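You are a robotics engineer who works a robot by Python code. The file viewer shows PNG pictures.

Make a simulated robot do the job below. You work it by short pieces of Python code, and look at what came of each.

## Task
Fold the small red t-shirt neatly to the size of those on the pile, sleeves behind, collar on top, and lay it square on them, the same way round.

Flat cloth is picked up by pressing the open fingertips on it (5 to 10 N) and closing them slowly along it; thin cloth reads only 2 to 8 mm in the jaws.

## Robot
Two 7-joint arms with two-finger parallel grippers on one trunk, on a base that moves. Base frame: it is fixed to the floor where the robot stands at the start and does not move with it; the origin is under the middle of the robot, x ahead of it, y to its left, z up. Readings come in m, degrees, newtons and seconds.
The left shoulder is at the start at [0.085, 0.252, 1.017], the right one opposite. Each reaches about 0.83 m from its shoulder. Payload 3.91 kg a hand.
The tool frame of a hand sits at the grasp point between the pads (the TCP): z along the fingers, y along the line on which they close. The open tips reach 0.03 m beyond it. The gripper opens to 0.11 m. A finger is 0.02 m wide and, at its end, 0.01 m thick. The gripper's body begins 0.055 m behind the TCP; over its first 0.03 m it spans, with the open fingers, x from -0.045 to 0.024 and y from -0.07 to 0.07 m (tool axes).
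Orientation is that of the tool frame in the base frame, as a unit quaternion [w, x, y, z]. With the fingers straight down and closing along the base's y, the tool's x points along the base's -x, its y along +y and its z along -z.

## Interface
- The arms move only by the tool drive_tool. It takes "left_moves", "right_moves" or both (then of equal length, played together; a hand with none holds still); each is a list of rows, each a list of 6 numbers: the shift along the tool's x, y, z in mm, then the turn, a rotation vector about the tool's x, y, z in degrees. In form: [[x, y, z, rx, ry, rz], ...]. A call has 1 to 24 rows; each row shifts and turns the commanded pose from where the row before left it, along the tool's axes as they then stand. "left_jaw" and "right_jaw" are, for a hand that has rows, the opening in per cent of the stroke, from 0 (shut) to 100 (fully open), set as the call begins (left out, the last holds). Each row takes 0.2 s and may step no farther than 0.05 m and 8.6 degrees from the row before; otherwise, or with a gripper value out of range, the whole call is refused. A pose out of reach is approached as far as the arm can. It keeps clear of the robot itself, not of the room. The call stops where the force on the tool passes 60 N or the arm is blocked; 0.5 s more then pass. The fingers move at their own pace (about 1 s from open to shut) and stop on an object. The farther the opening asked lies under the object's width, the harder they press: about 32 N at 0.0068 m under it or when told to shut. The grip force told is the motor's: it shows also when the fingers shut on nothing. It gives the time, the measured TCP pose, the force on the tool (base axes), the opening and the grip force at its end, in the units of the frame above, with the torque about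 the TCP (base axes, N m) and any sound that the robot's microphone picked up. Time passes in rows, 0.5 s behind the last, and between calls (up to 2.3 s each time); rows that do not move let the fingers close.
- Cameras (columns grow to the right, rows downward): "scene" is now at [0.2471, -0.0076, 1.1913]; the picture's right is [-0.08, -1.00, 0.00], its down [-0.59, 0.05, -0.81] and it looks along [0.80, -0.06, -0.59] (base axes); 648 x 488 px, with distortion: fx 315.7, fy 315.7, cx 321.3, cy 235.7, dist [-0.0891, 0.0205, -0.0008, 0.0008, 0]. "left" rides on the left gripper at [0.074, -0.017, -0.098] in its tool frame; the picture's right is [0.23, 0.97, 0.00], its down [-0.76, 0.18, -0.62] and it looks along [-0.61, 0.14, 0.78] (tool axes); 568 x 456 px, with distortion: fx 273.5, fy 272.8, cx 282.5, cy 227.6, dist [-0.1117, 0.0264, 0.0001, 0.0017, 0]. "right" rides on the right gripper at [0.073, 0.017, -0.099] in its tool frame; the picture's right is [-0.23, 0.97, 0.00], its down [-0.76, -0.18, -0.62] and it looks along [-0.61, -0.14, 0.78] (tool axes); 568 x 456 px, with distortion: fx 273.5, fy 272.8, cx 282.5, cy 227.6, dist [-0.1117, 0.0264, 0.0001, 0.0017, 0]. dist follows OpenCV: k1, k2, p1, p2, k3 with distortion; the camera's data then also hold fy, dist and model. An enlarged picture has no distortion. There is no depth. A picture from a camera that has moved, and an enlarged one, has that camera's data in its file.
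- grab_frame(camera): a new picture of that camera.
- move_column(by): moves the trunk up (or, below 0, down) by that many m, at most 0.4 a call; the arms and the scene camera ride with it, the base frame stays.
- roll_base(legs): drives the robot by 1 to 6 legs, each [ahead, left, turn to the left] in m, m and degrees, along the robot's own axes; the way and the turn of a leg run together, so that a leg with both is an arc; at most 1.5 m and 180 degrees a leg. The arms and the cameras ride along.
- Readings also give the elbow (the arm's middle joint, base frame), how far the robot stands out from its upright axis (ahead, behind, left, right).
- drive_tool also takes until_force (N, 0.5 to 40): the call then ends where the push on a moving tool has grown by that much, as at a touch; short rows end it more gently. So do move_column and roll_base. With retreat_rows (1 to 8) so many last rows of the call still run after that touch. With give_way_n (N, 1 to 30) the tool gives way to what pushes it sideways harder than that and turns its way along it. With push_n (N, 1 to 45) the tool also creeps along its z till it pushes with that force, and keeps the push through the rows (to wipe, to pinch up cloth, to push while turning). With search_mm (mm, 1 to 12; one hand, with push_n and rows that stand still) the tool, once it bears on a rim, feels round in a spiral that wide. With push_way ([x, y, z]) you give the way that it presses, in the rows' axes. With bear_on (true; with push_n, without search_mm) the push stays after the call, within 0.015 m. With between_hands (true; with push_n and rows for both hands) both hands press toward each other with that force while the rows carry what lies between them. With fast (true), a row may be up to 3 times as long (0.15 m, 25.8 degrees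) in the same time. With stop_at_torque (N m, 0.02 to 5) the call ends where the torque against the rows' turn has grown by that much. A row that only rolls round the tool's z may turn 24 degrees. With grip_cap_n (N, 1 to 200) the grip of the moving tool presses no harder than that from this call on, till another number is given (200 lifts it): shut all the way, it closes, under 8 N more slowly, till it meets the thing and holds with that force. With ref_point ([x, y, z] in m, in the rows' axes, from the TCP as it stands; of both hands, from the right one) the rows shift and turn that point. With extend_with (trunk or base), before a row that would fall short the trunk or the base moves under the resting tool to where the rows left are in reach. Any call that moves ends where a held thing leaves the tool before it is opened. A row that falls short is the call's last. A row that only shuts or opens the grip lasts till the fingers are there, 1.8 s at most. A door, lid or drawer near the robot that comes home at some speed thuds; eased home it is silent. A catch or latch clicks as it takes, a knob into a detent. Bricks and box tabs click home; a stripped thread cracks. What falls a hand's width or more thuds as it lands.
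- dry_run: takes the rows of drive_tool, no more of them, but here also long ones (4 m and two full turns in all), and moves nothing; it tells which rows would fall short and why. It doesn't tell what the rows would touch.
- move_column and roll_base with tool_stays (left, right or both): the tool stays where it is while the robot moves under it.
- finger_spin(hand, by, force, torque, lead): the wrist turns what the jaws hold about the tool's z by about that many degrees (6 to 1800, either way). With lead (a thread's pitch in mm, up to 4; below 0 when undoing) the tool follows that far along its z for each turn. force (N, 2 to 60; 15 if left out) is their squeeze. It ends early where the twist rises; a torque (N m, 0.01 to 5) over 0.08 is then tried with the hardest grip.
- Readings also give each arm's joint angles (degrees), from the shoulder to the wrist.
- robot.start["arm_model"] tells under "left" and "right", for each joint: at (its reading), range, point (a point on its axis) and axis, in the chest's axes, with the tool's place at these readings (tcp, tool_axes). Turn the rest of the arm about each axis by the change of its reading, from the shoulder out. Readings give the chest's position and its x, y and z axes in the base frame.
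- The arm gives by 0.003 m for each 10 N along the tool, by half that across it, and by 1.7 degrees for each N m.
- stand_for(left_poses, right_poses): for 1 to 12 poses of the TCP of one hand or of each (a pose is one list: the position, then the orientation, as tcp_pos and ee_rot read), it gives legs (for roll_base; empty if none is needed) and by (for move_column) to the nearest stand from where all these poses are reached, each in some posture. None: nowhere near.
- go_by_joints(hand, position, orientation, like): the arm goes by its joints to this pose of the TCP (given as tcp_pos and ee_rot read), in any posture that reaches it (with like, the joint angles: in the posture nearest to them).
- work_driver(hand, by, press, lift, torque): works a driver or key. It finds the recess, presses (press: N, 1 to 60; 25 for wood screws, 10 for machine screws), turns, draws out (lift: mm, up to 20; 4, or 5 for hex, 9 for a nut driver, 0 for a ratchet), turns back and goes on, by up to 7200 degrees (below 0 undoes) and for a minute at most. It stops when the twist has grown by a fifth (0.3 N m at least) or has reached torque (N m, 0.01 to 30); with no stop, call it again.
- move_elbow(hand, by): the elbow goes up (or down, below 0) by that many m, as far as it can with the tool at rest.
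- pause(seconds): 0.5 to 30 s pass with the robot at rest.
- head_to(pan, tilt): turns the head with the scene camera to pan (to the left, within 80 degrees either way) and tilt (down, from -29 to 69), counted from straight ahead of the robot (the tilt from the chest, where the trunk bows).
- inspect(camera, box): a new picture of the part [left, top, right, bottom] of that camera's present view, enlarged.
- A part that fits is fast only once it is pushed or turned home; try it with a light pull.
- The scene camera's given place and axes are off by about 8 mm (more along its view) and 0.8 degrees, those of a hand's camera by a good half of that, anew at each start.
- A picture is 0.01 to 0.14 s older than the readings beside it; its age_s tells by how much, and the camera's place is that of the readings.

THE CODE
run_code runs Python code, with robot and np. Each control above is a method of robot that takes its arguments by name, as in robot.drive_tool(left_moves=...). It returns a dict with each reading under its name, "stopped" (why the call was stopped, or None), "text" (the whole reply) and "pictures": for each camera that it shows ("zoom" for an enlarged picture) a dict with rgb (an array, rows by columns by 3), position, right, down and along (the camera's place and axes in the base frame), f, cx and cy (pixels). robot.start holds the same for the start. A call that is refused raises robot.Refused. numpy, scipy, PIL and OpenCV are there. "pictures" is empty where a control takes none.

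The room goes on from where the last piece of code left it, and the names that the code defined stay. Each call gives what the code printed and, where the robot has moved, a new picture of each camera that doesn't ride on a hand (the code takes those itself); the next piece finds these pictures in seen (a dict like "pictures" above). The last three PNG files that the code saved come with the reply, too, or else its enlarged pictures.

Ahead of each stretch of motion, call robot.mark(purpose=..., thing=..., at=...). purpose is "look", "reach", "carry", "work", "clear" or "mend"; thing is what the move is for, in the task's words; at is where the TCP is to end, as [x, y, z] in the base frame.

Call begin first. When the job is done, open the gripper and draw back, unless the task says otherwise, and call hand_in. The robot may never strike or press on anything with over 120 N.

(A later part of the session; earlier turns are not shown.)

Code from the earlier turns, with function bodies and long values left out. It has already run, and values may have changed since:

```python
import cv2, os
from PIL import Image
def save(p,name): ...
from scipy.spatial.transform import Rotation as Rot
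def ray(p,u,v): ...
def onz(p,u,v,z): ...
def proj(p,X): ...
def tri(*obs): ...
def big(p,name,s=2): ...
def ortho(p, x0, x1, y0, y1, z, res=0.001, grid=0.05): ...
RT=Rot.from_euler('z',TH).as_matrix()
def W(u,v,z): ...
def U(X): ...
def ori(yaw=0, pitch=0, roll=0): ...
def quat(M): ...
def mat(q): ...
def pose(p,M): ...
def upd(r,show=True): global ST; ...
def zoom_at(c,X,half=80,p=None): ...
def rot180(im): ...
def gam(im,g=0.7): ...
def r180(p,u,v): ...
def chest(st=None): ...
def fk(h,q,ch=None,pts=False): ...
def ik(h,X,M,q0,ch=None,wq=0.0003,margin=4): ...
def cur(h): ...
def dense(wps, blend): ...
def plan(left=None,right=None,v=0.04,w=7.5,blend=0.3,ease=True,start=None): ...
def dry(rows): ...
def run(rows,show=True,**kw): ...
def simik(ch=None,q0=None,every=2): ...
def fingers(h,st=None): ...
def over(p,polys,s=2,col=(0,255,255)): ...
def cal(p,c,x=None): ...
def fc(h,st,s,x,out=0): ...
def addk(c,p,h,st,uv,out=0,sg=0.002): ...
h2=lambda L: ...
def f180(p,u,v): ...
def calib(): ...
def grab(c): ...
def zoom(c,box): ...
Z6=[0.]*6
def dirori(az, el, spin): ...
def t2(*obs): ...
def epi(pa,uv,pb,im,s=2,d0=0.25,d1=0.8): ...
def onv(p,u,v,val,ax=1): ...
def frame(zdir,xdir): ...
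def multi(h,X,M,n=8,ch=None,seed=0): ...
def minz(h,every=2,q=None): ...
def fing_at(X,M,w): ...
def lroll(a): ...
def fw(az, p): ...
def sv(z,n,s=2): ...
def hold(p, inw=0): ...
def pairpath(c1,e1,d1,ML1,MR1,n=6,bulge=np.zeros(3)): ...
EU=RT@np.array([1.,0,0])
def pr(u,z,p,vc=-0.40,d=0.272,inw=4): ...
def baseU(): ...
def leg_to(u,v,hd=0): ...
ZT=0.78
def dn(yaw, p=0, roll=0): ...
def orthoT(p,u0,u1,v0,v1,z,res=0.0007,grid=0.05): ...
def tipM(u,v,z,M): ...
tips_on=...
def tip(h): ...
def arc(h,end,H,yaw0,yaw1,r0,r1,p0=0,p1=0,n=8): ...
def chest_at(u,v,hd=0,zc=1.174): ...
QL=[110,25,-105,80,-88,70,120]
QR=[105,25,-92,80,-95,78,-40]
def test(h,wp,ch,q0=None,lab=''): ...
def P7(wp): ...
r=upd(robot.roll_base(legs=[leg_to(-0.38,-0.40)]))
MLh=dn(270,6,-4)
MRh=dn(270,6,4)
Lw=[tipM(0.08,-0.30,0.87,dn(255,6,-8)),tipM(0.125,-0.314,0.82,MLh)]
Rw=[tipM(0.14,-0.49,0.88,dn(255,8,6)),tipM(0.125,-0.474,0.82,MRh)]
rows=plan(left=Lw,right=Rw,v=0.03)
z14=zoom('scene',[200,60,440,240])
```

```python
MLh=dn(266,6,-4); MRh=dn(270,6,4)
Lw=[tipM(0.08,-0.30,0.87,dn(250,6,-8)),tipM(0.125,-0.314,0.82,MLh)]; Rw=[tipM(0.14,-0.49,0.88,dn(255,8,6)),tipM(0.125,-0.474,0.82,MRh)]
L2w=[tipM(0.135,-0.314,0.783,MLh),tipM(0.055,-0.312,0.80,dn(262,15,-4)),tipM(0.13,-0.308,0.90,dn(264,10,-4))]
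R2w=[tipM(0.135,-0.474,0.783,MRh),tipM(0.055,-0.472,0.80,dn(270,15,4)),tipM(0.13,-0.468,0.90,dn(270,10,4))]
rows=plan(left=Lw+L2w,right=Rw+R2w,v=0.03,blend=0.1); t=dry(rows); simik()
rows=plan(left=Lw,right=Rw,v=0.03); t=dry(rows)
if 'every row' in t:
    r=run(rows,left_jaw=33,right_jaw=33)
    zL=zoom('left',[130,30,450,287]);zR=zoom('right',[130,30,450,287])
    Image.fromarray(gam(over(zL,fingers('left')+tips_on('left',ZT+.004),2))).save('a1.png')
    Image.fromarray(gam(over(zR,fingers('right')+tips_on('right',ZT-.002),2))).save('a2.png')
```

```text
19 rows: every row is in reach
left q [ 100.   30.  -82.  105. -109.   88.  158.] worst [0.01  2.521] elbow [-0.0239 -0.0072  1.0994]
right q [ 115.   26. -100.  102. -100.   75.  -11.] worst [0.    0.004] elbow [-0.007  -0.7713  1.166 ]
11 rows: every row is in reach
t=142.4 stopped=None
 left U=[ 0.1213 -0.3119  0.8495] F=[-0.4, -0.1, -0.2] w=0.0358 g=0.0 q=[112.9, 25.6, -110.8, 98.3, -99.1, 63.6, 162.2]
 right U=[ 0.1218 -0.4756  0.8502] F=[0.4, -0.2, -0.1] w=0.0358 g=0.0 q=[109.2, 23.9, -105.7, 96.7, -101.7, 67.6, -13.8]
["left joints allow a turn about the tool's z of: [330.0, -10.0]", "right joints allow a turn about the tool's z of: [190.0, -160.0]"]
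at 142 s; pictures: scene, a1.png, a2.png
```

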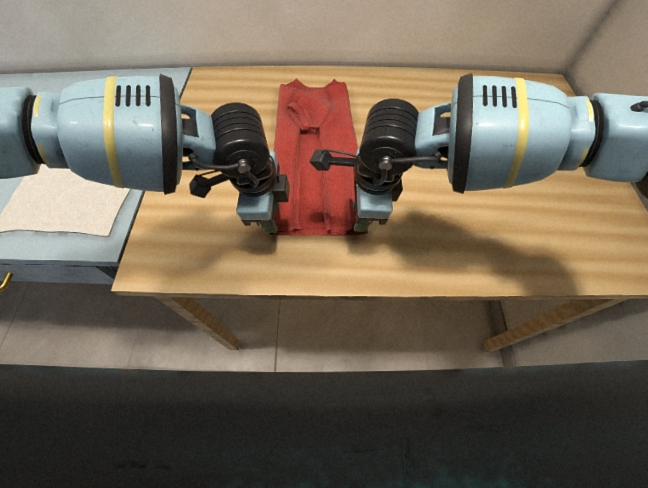

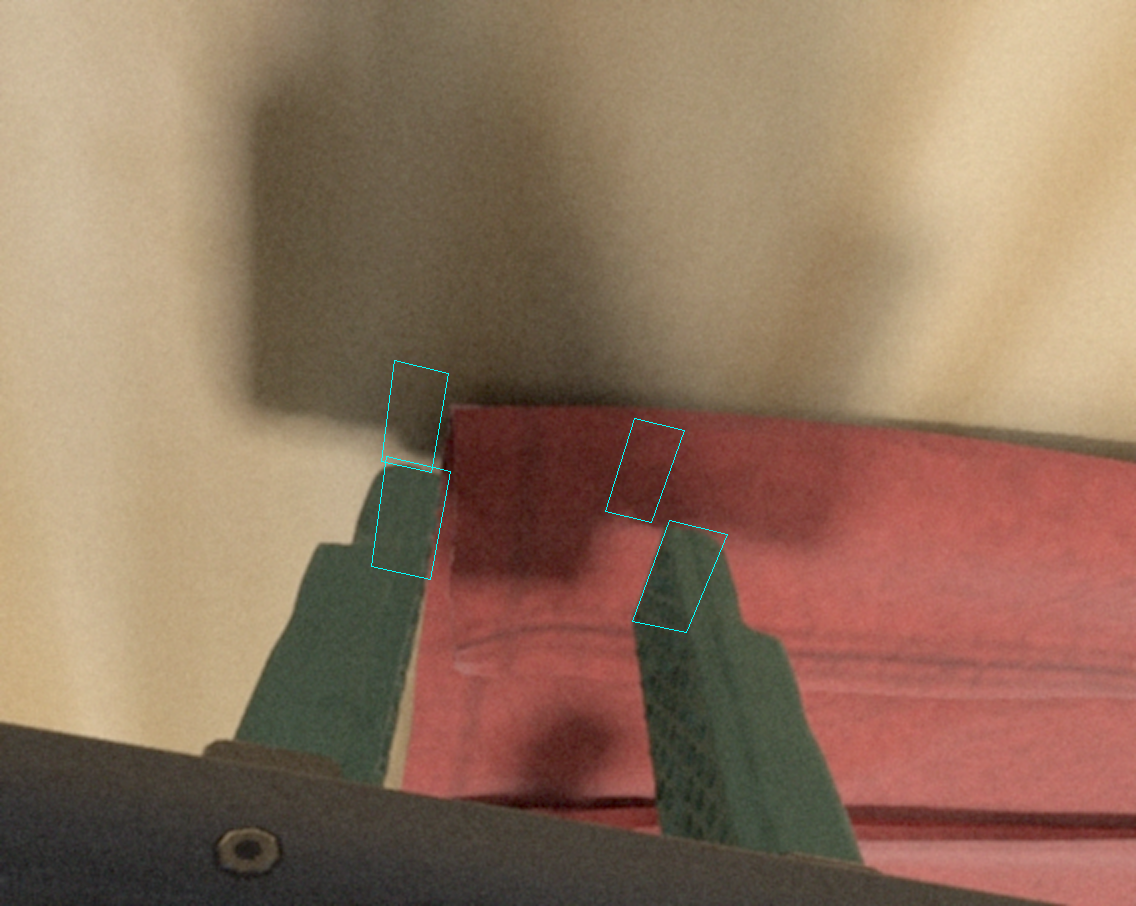

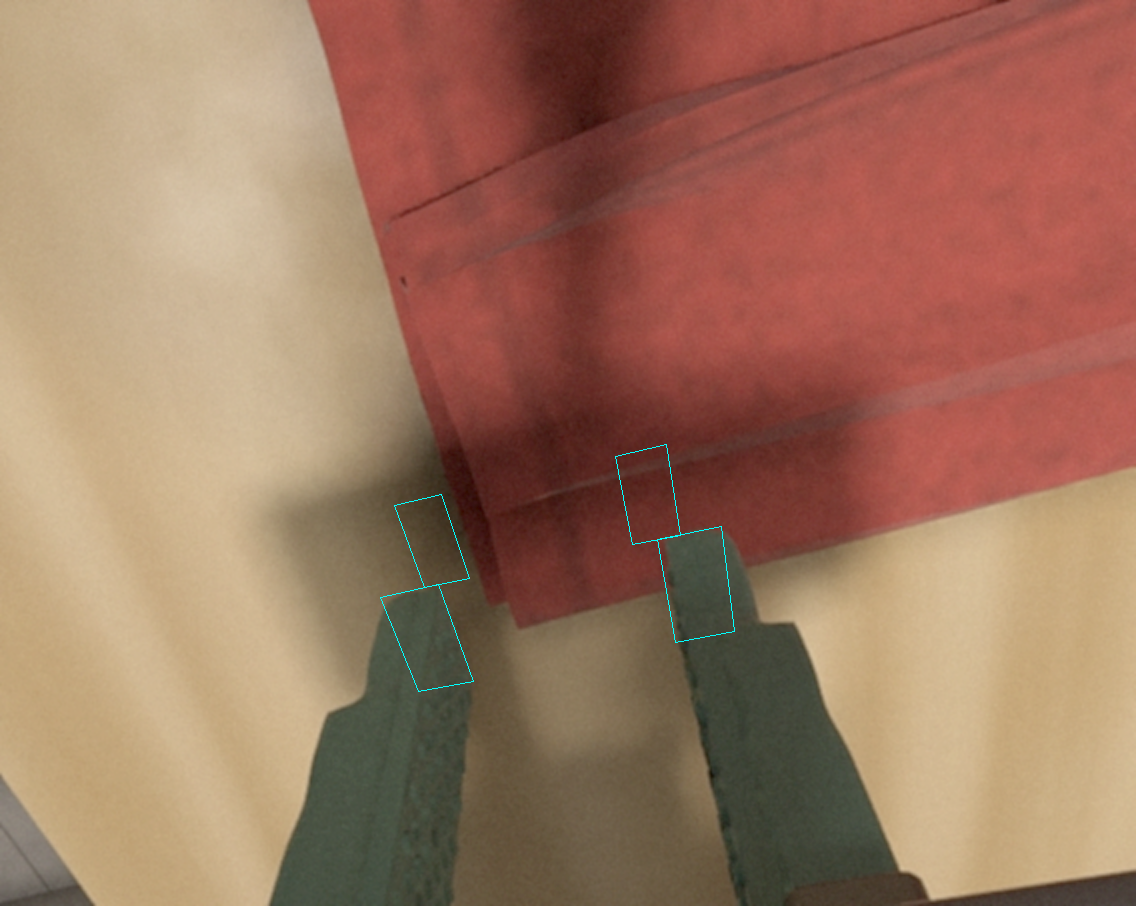

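```python
rows=plan(left=[tipM(0.123,-0.321,0.788,MLh)],right=[tipM(0.124,-0.475,0.784,MRh)],v=0.012); t=dry(rows)
if 'every row' in t:
    r=run(rows,show=False)
    r=upd(robot.drive_tool(left_moves=[Z6]*5,right_moves=[Z6]*5,push_n=6))
    print(cur('left')[1].T@EU,cur('right')[1].T@EU)
    def shift(h,d,n): x=cur(h)[1].T@(RT@np.array(d,float))*1000/n; return [[float(x[0]),float(x[1]),float(x[2]),0,0,0]]*n
    robot.mark(purpose='work',thing='hem of the small red t-shirt',at=list(W(0.137,-0.398,0.81)))
    r=upd(robot.drive_tool(left_moves=shift('left',(0.014,0,0),4)+[Z6]*2,right_moves=shift('right',(0.014,0,0),4)+[Z6]*2,push_n=6,left_jaw=0,right_jaw=0,grip_cap_n=30))
    zL=zoom('left',[130,30,450,287]);zR=zoom('right',[130,30,450,287])
    Image.fromarray(gam(cv2.resize(np.hstack([zL['rgb'],zR['rgb']]),None,fx=1.5,fy=1.5))).save('a1.png')
    z14=zoom('scene',[200,70,440,250]); Image.fromarray(orthoT(z14,0.05,0.68,-0.65,-0.15,ZT+0.008)).save('a2.png')
    zA=zoom('scene',[250,180,390,270]); sv(zA,'a3.png',1.5)
```

```text
5 rows: every row is in reach
t=145.4 stopped=None
 left U=[ 0.1198 -0.3186  0.8158] F=[-1.9, 0.7, 6.6] w=0.0362 g=0.1 q=[109.8, 23.0, -113.1, 95.1, -101.8, 60.8, 162.7]
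 right U=[ 0.1217 -0.4774  0.8102] F=[0.6, -1.3, 6.6] w=0.0358 g=0.0 q=[104.9, 22.8, -107.3, 93.2, -104.8, 64.6, -14.6]
[0.0738 0.9917 0.1055] [0.0002 0.9948 0.1022]
t=146.8 stopped=None
 left U=[ 0.1332 -0.3195  0.8157] F=[-2.1, -0.6, 6.8] w=0.0038 g=31.4 q=[109.4, 22.1, -112.4, 91.8, -100.5, 60.8, 160.0]
 right U=[ 0.135  -0.4767  0.8104] F=[-1.2, -0.7, 5.0] w=0.0042 g=31.7 q=[104.7, 21.8, -106.8, 90.0, -103.8, 64.3, -17.2]
at 147 s; pictures: scene, a1.png, a2.png, a3.png
```

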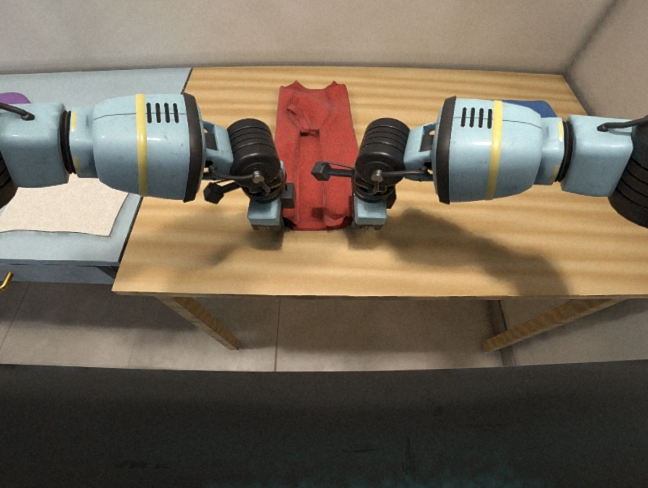

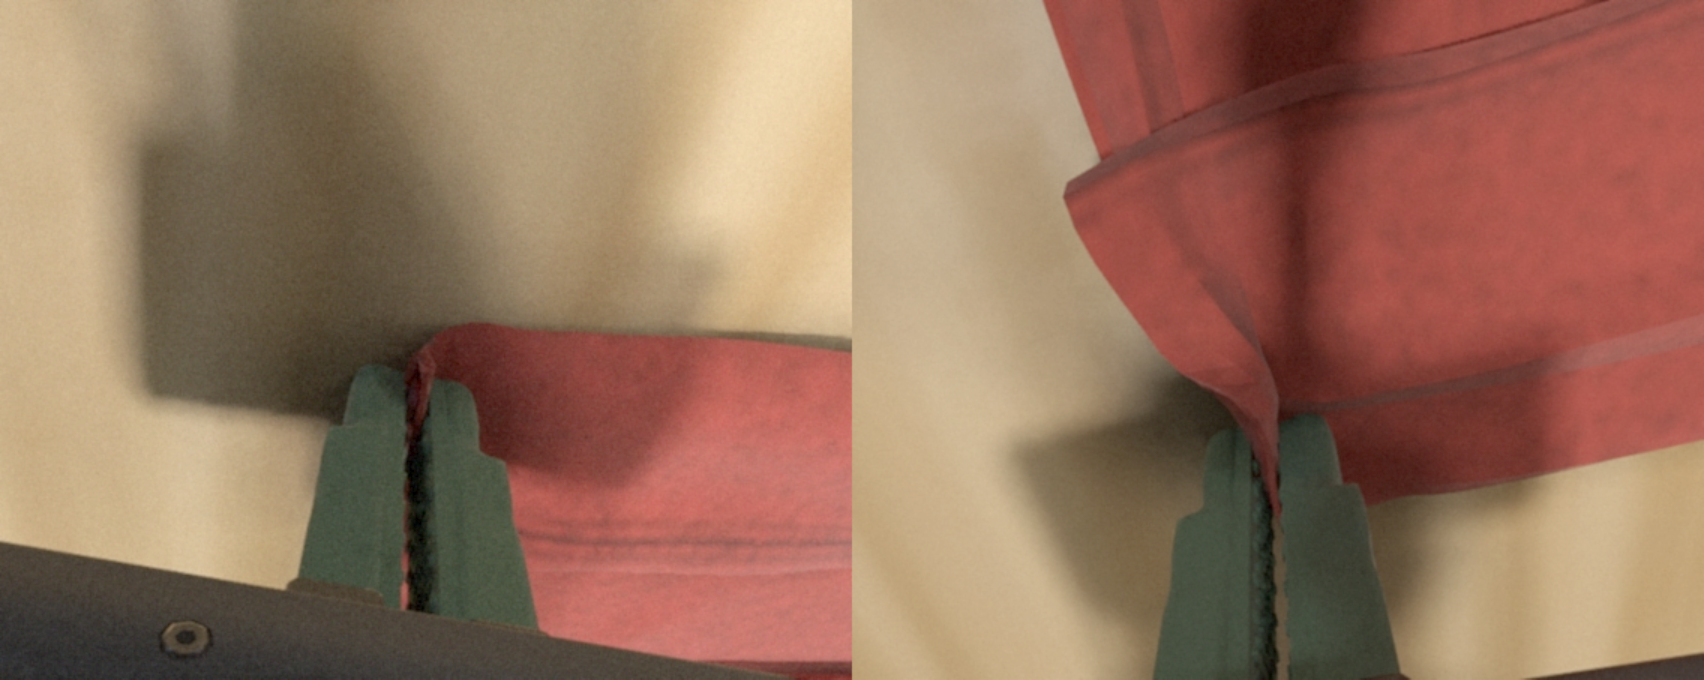

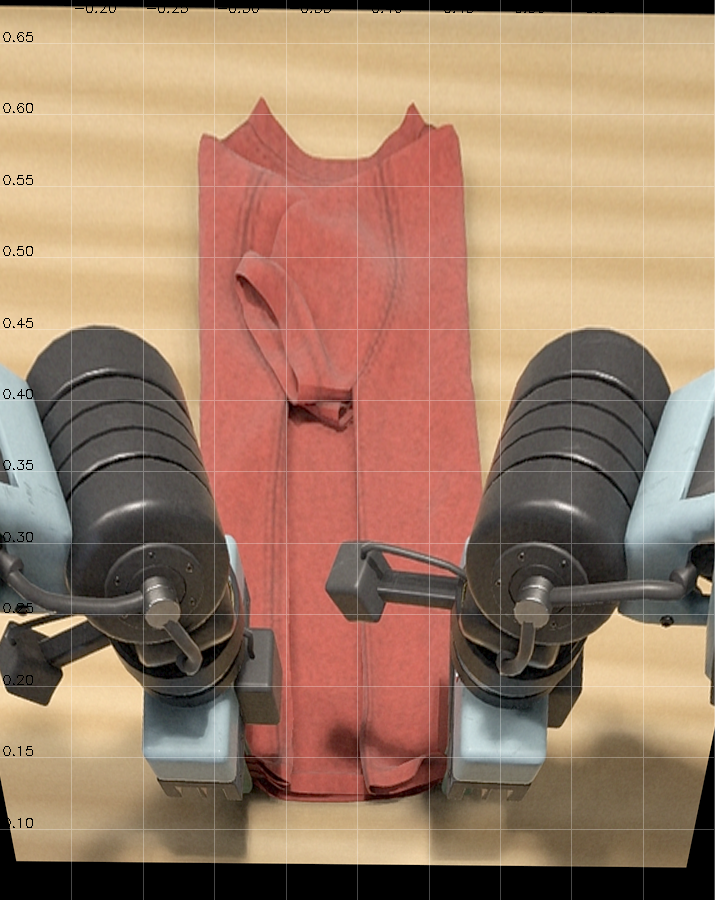

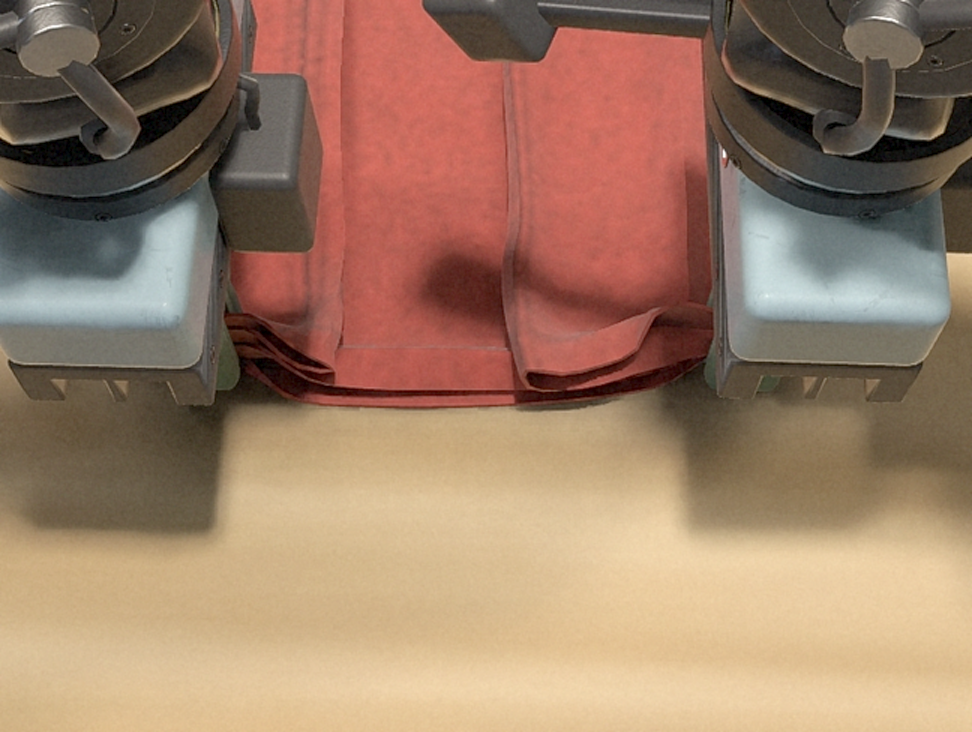

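```python
tl,tr=tip('left'),tip('right');print(tl,tr)
L2w=[tipM(0.10,-0.319,0.797,dn(265,12,-4)),tipM(0.050,-0.317,0.803,dn(262,16,-4)),tipM(0.085,-0.314,0.865,dn(263,14,-4)),tipM(0.135,-0.311,0.905,dn(266,6,-4))]
R2w=[tipM(0.10,-0.474,0.792,dn(270,12,4)),tipM(0.050,-0.473,0.798,dn(270,16,4)),tipM(0.085,-0.470,0.86,dn(270,14,4)),tipM(0.135,-0.467,0.90,dn(270,6,4))]
rows=plan(left=L2w,right=R2w,v=0.018,blend=0.1); t=dry(rows); simik()
if 'every row' in t:
    robot.mark(purpose='work',thing='hem of the small red t-shirt',at=list(W(0.475,-0.383,0.83)))
    r=run(rows)
    z14=zoom('scene',[200,70,440,250]); Image.fromarray(orthoT(z14,0.05,0.68,-0.65,-0.15,ZT+0.008)).save('a1.png')
    r=upd(robot.roll_base(legs=[leg_to(-0.125,-0.393)])); print(baseU(),tip('left'),tip('right'))
    L13=grab('left');R13=grab('right')
    Image.fromarray(gam(cv2.resize(np.hstack([L13['rgb'],R13['rgb']]),None,fx=1.5,fy=1.5))).save('a2.png')
    z14=zoom('scene',[170,110,470,336]); sv(z14,'a3.png')
```

```text
[ 0.1364 -0.3214  0.7859] [ 0.1382 -0.4746  0.7806]
14 rows: every row is in reach
left q [  96.   28.  -74.  100. -109.   94.  155.] worst [0.    0.011] elbow [-0.0241 -0.0223  1.0792]
right q [114.  24. -98.  97. -96.  76. -16.] worst [0.    0.002] elbow [-0.0061 -0.7642  1.1616]
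t=150.1 stopped=None
 left U=[ 0.133  -0.3083  0.9324] F=[0.2, -0.8, -0.6] w=0.0038 g=32.7 q=[99.2, 28.6, -78.8, 100.0, -106.2, 90.0, 155.5]
 right U=[ 0.1327 -0.4692  0.9273] F=[0.1, 0.3, -0.4] w=0.0042 g=32.0 q=[115.5, 24.1, -100.6, 97.2, -94.4, 74.3, -15.8]
["left joints allow a turn about the tool's z of: [330.0, -30.0]", "right joints allow a turn about the tool's z of: [190.0, -150.0]"]
t=152.6 stopped=None
 left U=[ 0.3813 -0.2966  0.9323] F=[-0.3, -0.7, -0.4] w=0.0038 g=31.9 q=[99.2, 28.6, -78.8, 100.0, -106.2, 90.0, 155.6]
 right U=[ 0.3823 -0.4582  0.9273] F=[0.0, 0.0, -0.3] w=0.0042 g=31.6 q=[115.5, 24.1, -100.6, 97.2, -94.4, 74.3, -15.7]
[-0.128 -0.394  0.   ] [ 0.3845 -0.2988  0.9025] [ 0.3855 -0.456   0.8975]
at 153 s; pictures: scene, a1.png, a2.png, a3.png
```

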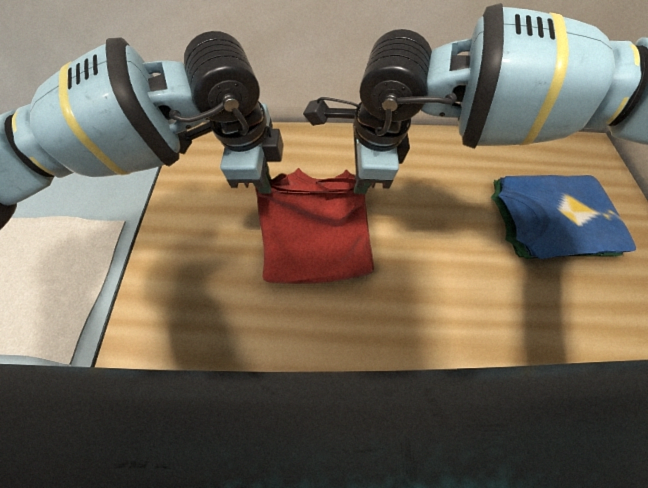

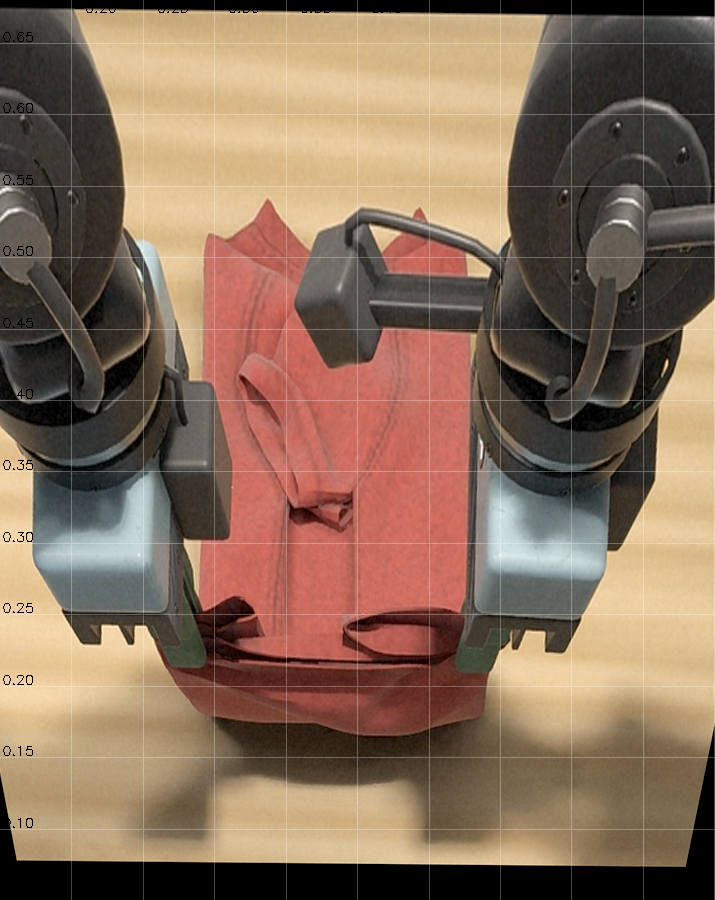

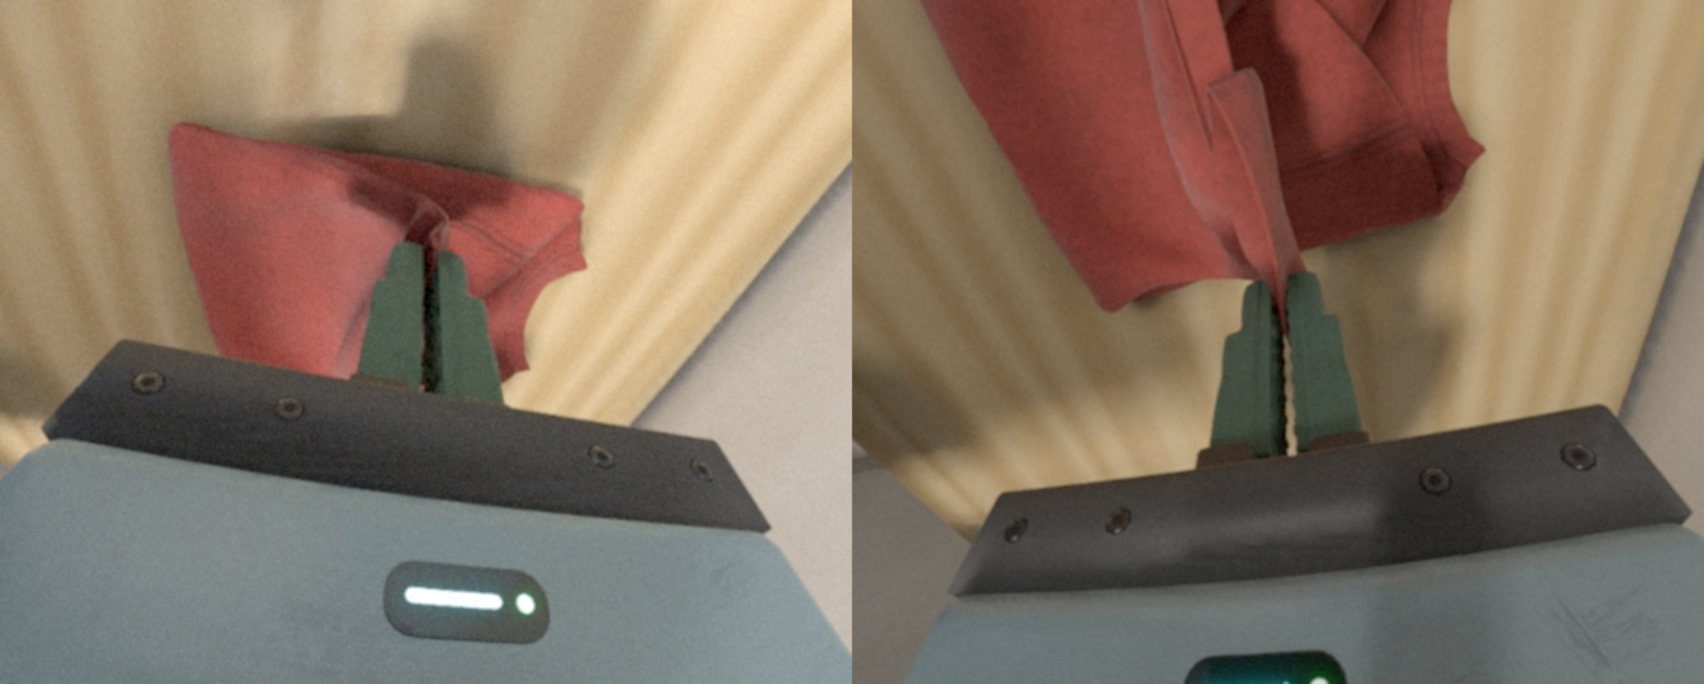

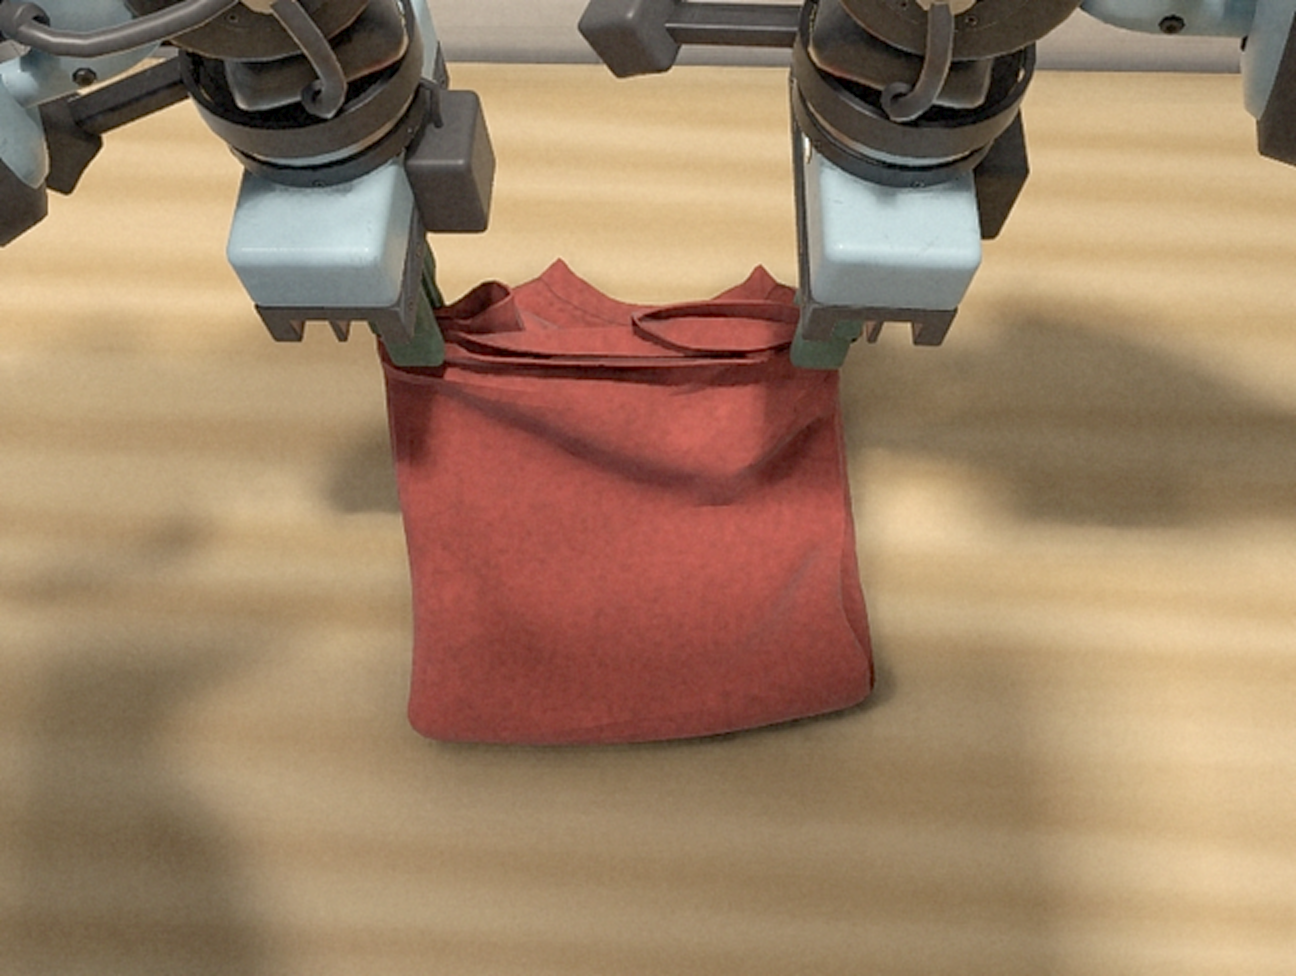

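```python
for n,p,uv in (('L sh',L13,(583,200)),('L tip',L13,(586,268)),('L fold',L13,(175,128)),('R sh',R13,(1452-852,203)),('R tip',R13,(1484-852,152)),('R fold',R13,(1112-852,311))):
    print(n,U(onz(p,uv[0]/1.5,uv[1]/1.5,0.79)))
for uv in ((559,259),(760,264),(415,735),(640,745),(872,695)): print(U(onz(z14,uv[0]/2,uv[1]/2,0.79)))
print(U(tri((L13,586/1.5,268/1.5),(z14,559/2,259/2))[0]),U(tri((R13,(1484-852)/1.5,152/1.5),(z14,380,132))[0]))
```

```text
L sh [ 0.4988 -0.3066  0.79  ]
L tip [ 0.5245 -0.3556  0.79  ]
L fold [ 0.2589 -0.2975  0.79  ]
R sh [ 0.4982 -0.4757  0.79  ]
R tip [ 0.5184 -0.4496  0.79  ]
R fold [ 0.2744 -0.4893  0.79  ]
[ 0.5299 -0.3382  0.79  ]
[ 0.5261 -0.444   0.79  ]
[ 0.2625 -0.2862  0.79  ]
[ 0.2578 -0.382   0.79  ]
[ 0.2805 -0.4822  0.79  ]
[ 0.5064 -0.3406  0.8157] [ 0.5041 -0.4422  0.8151]
at 153 s; pictures: none, as the robot has not moved
```

```python
MLf=dn(270,-8,-4); MRf=dn(270,-8,4)
Lw=[tipM(0.445,-0.307,0.865,dn(268,-2,-4)),tipM(0.472,-0.312,0.806,MLf)]; Rw=[tipM(0.445,-0.463,0.86,dn(270,-2,4)),tipM(0.472,-0.467,0.801,MRf)]
rows=plan(left=Lw,right=Rw,v=0.016); t=dry(rows); simik()
if 'every row' in t:
    r=run(rows)
    L13=grab('left');R13=grab('right')
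    Image.fromarray(gam(cv2.resize(np.hstack([L13['rgb'],R13['rgb']]),None,fx=1.5,fy=1.5))).save('a2.png')
    z14=zoom('scene',[210,130,430,296]); sv(z14,'a3.png'); Image.fromarray(orthoT(z14,0.2,0.6,-0.55,-0.22,ZT+0.02,0.0005)).save('a1.png')
```

```text
10 rows: every row is in reach
left q [  96.    7.  -80.   46. -100.   87.  128.] worst [0.    0.002] elbow [ 0.2474 -0.1291  1.0682]
right q [103.   7. -98.  46. -83.  79. -52.] worst [0.    0.003] elbow [ 0.2575 -0.6526  1.0968]
t=155.2 stopped=None
 left U=[ 0.4764 -0.31    0.8358] F=[-0.2, -0.3, 0.0] w=0.0038 g=31.8 q=[95.9, 7.4, -79.8, 47.2, -100.2, 86.9, 128.0]
 right U=[ 0.4762 -0.4691  0.8303] F=[-0.1, -0.2, -0.6] w=0.0042 g=32.4 q=[102.7, 6.6, -98.5, 46.0, -83.0, 79.0, -51.4]
["left joints allow a turn about the tool's z of: [300.0, -40.0]", "right joints allow a turn about the tool's z of: [220.0, -120.0]"]
at 155 s; pictures: scene, a2.png, a3.png, a1.png
```

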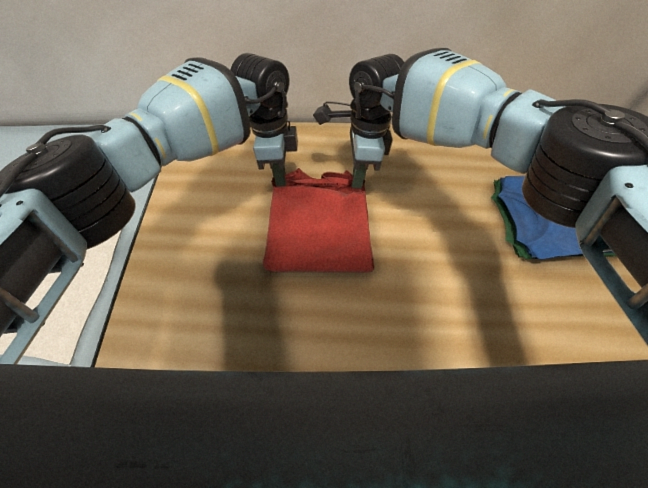

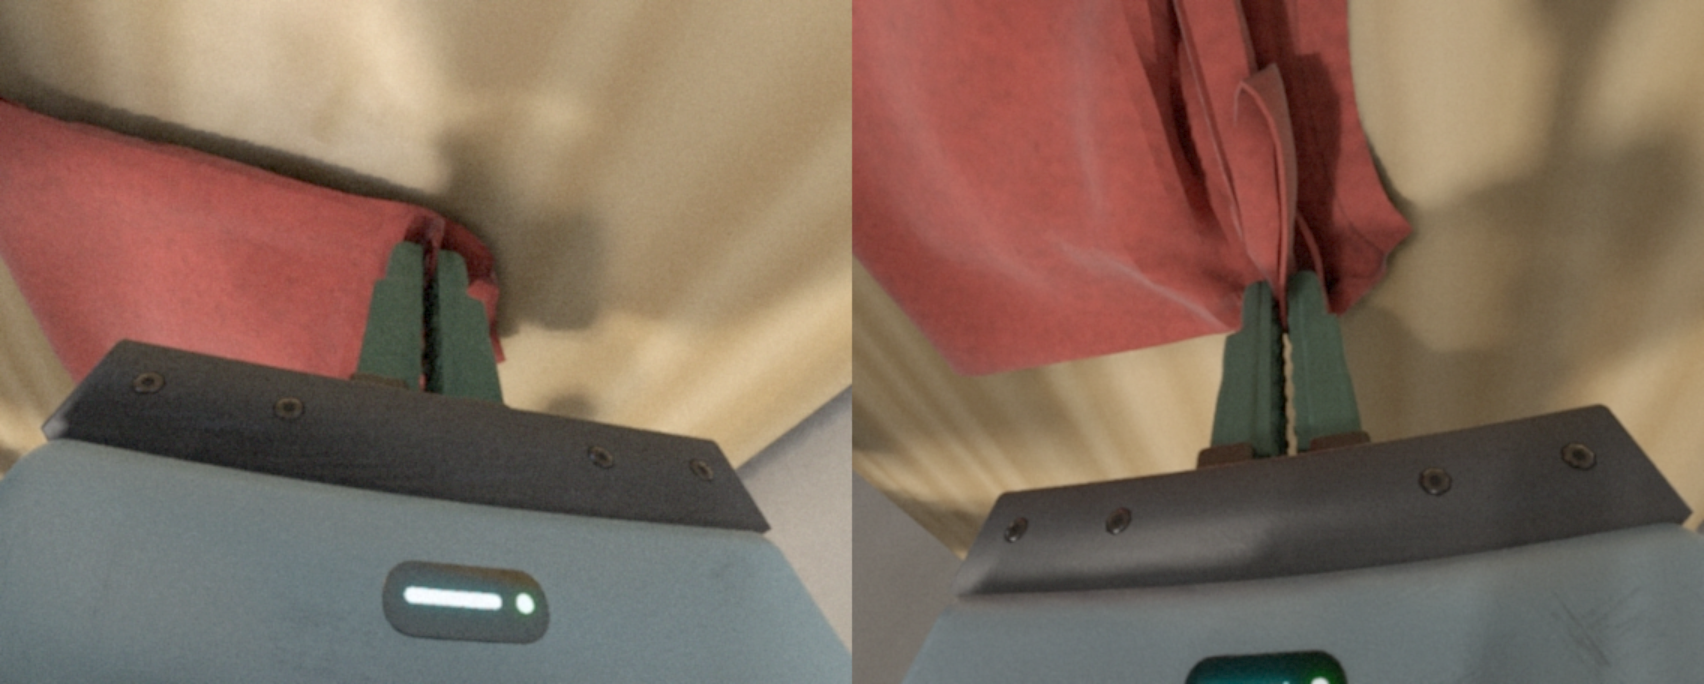

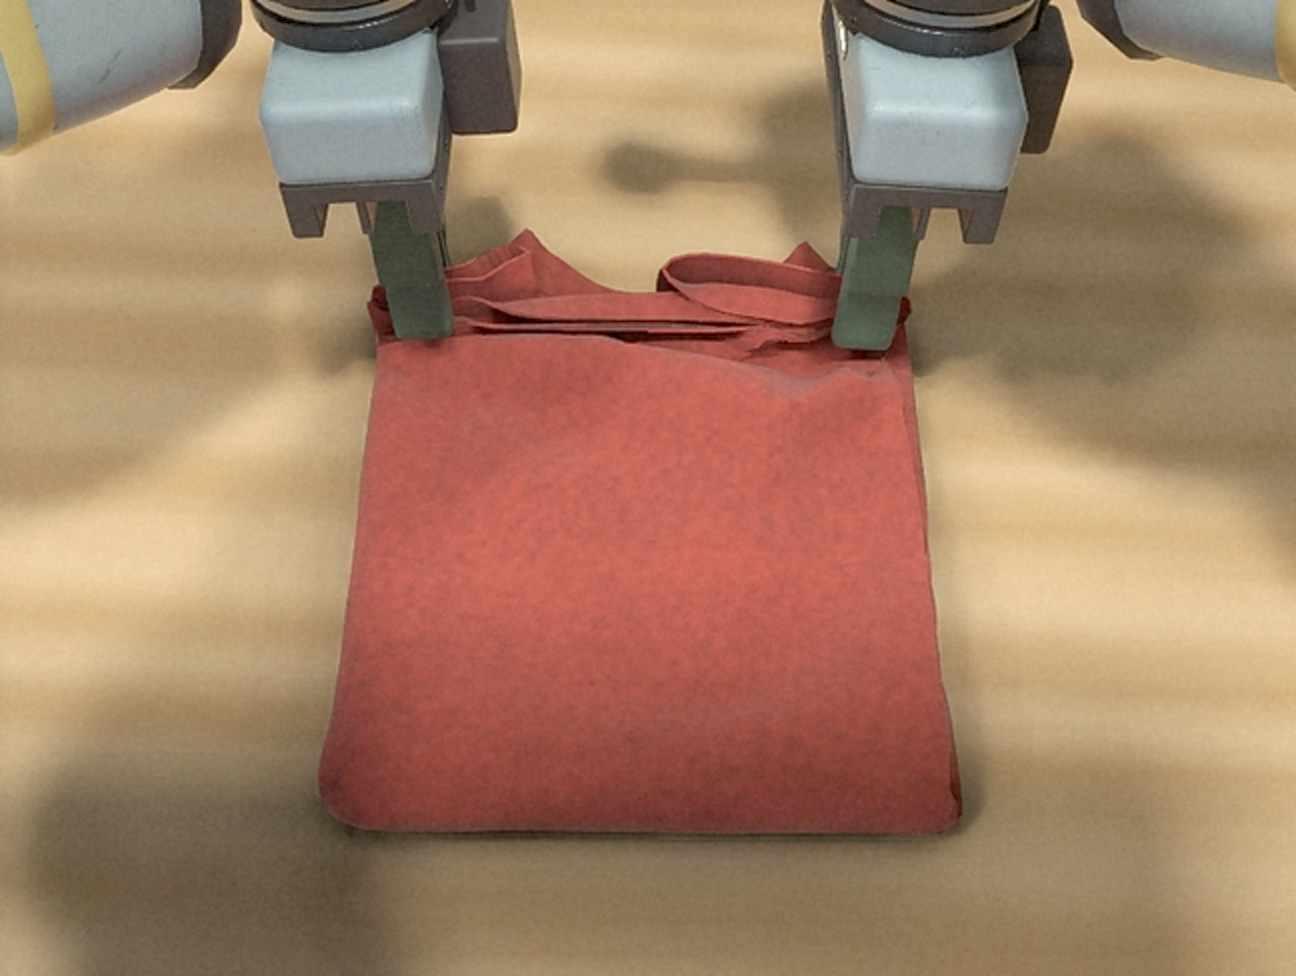

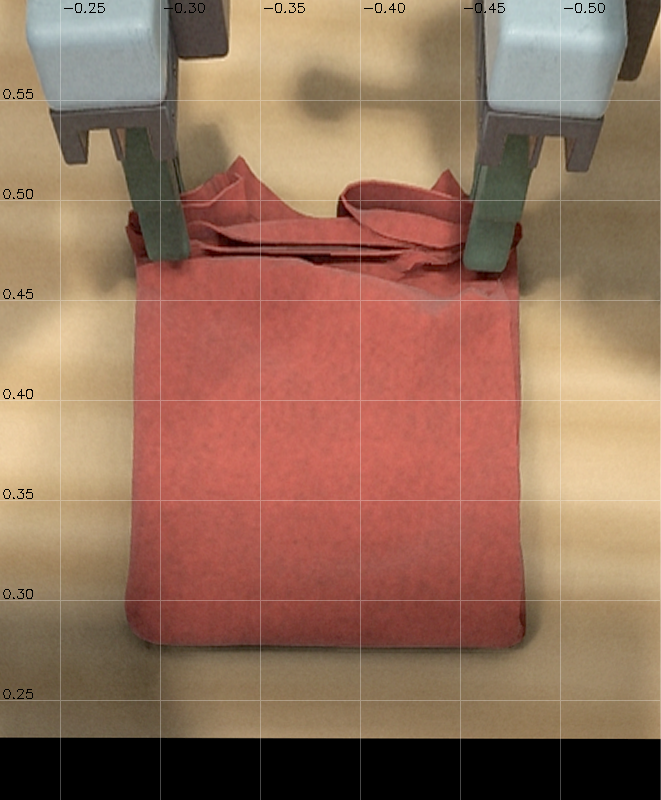

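```python
robot.mark(purpose='reach',thing='collar end of the folded t-shirt',at=list(W(0.495,-0.39,0.815)))
rows=plan(left=[tipM(0.494,-0.315,0.810,MLf)],right=[tipM(0.494,-0.466,0.805,MRf)],v=0.008,ease=False); t=dry(rows)
r=run({k:v+[Z6] for k,v in rows.items()},left_jaw=43,right_jaw=43)
zL=zoom('left',[130,30,450,287]);zR=zoom('right',[130,30,450,287])
Image.fromarray(gam(over(zL,fingers('left')+tips_on('left',ZT+.008),2))).save('a1.png')
Image.fromarray(gam(over(zR,fingers('right')+tips_on('right',ZT+.002),2))).save('a2.png')
z14=zoom('scene',[240,140,400,260]); sv(z14,'a3.png')
```

```text
3 rows: every row is in reach
t=156.4 stopped=None
 left U=[ 0.4983 -0.3134  0.8389] F=[-0.2, 0.0, -0.2] w=0.0470 g=0.0 q=[98.1, -0.6, -79.7, 30.3, -99.7, 86.9, 119.4]
 right U=[ 0.4982 -0.4677  0.8345] F=[-0.2, -0.5, -0.9] w=0.0477 g=0.0 q=[102.3, 0.1, -97.6, 31.4, -82.0, 81.0, -59.3]
["left joints allow a turn about the tool's z of: [290.0, -50.0]", "right joints allow a turn about the tool's z of: [230.0, -110.0]"]
at 156 s; pictures: scene, a1.png, a2.png, a3.png
```

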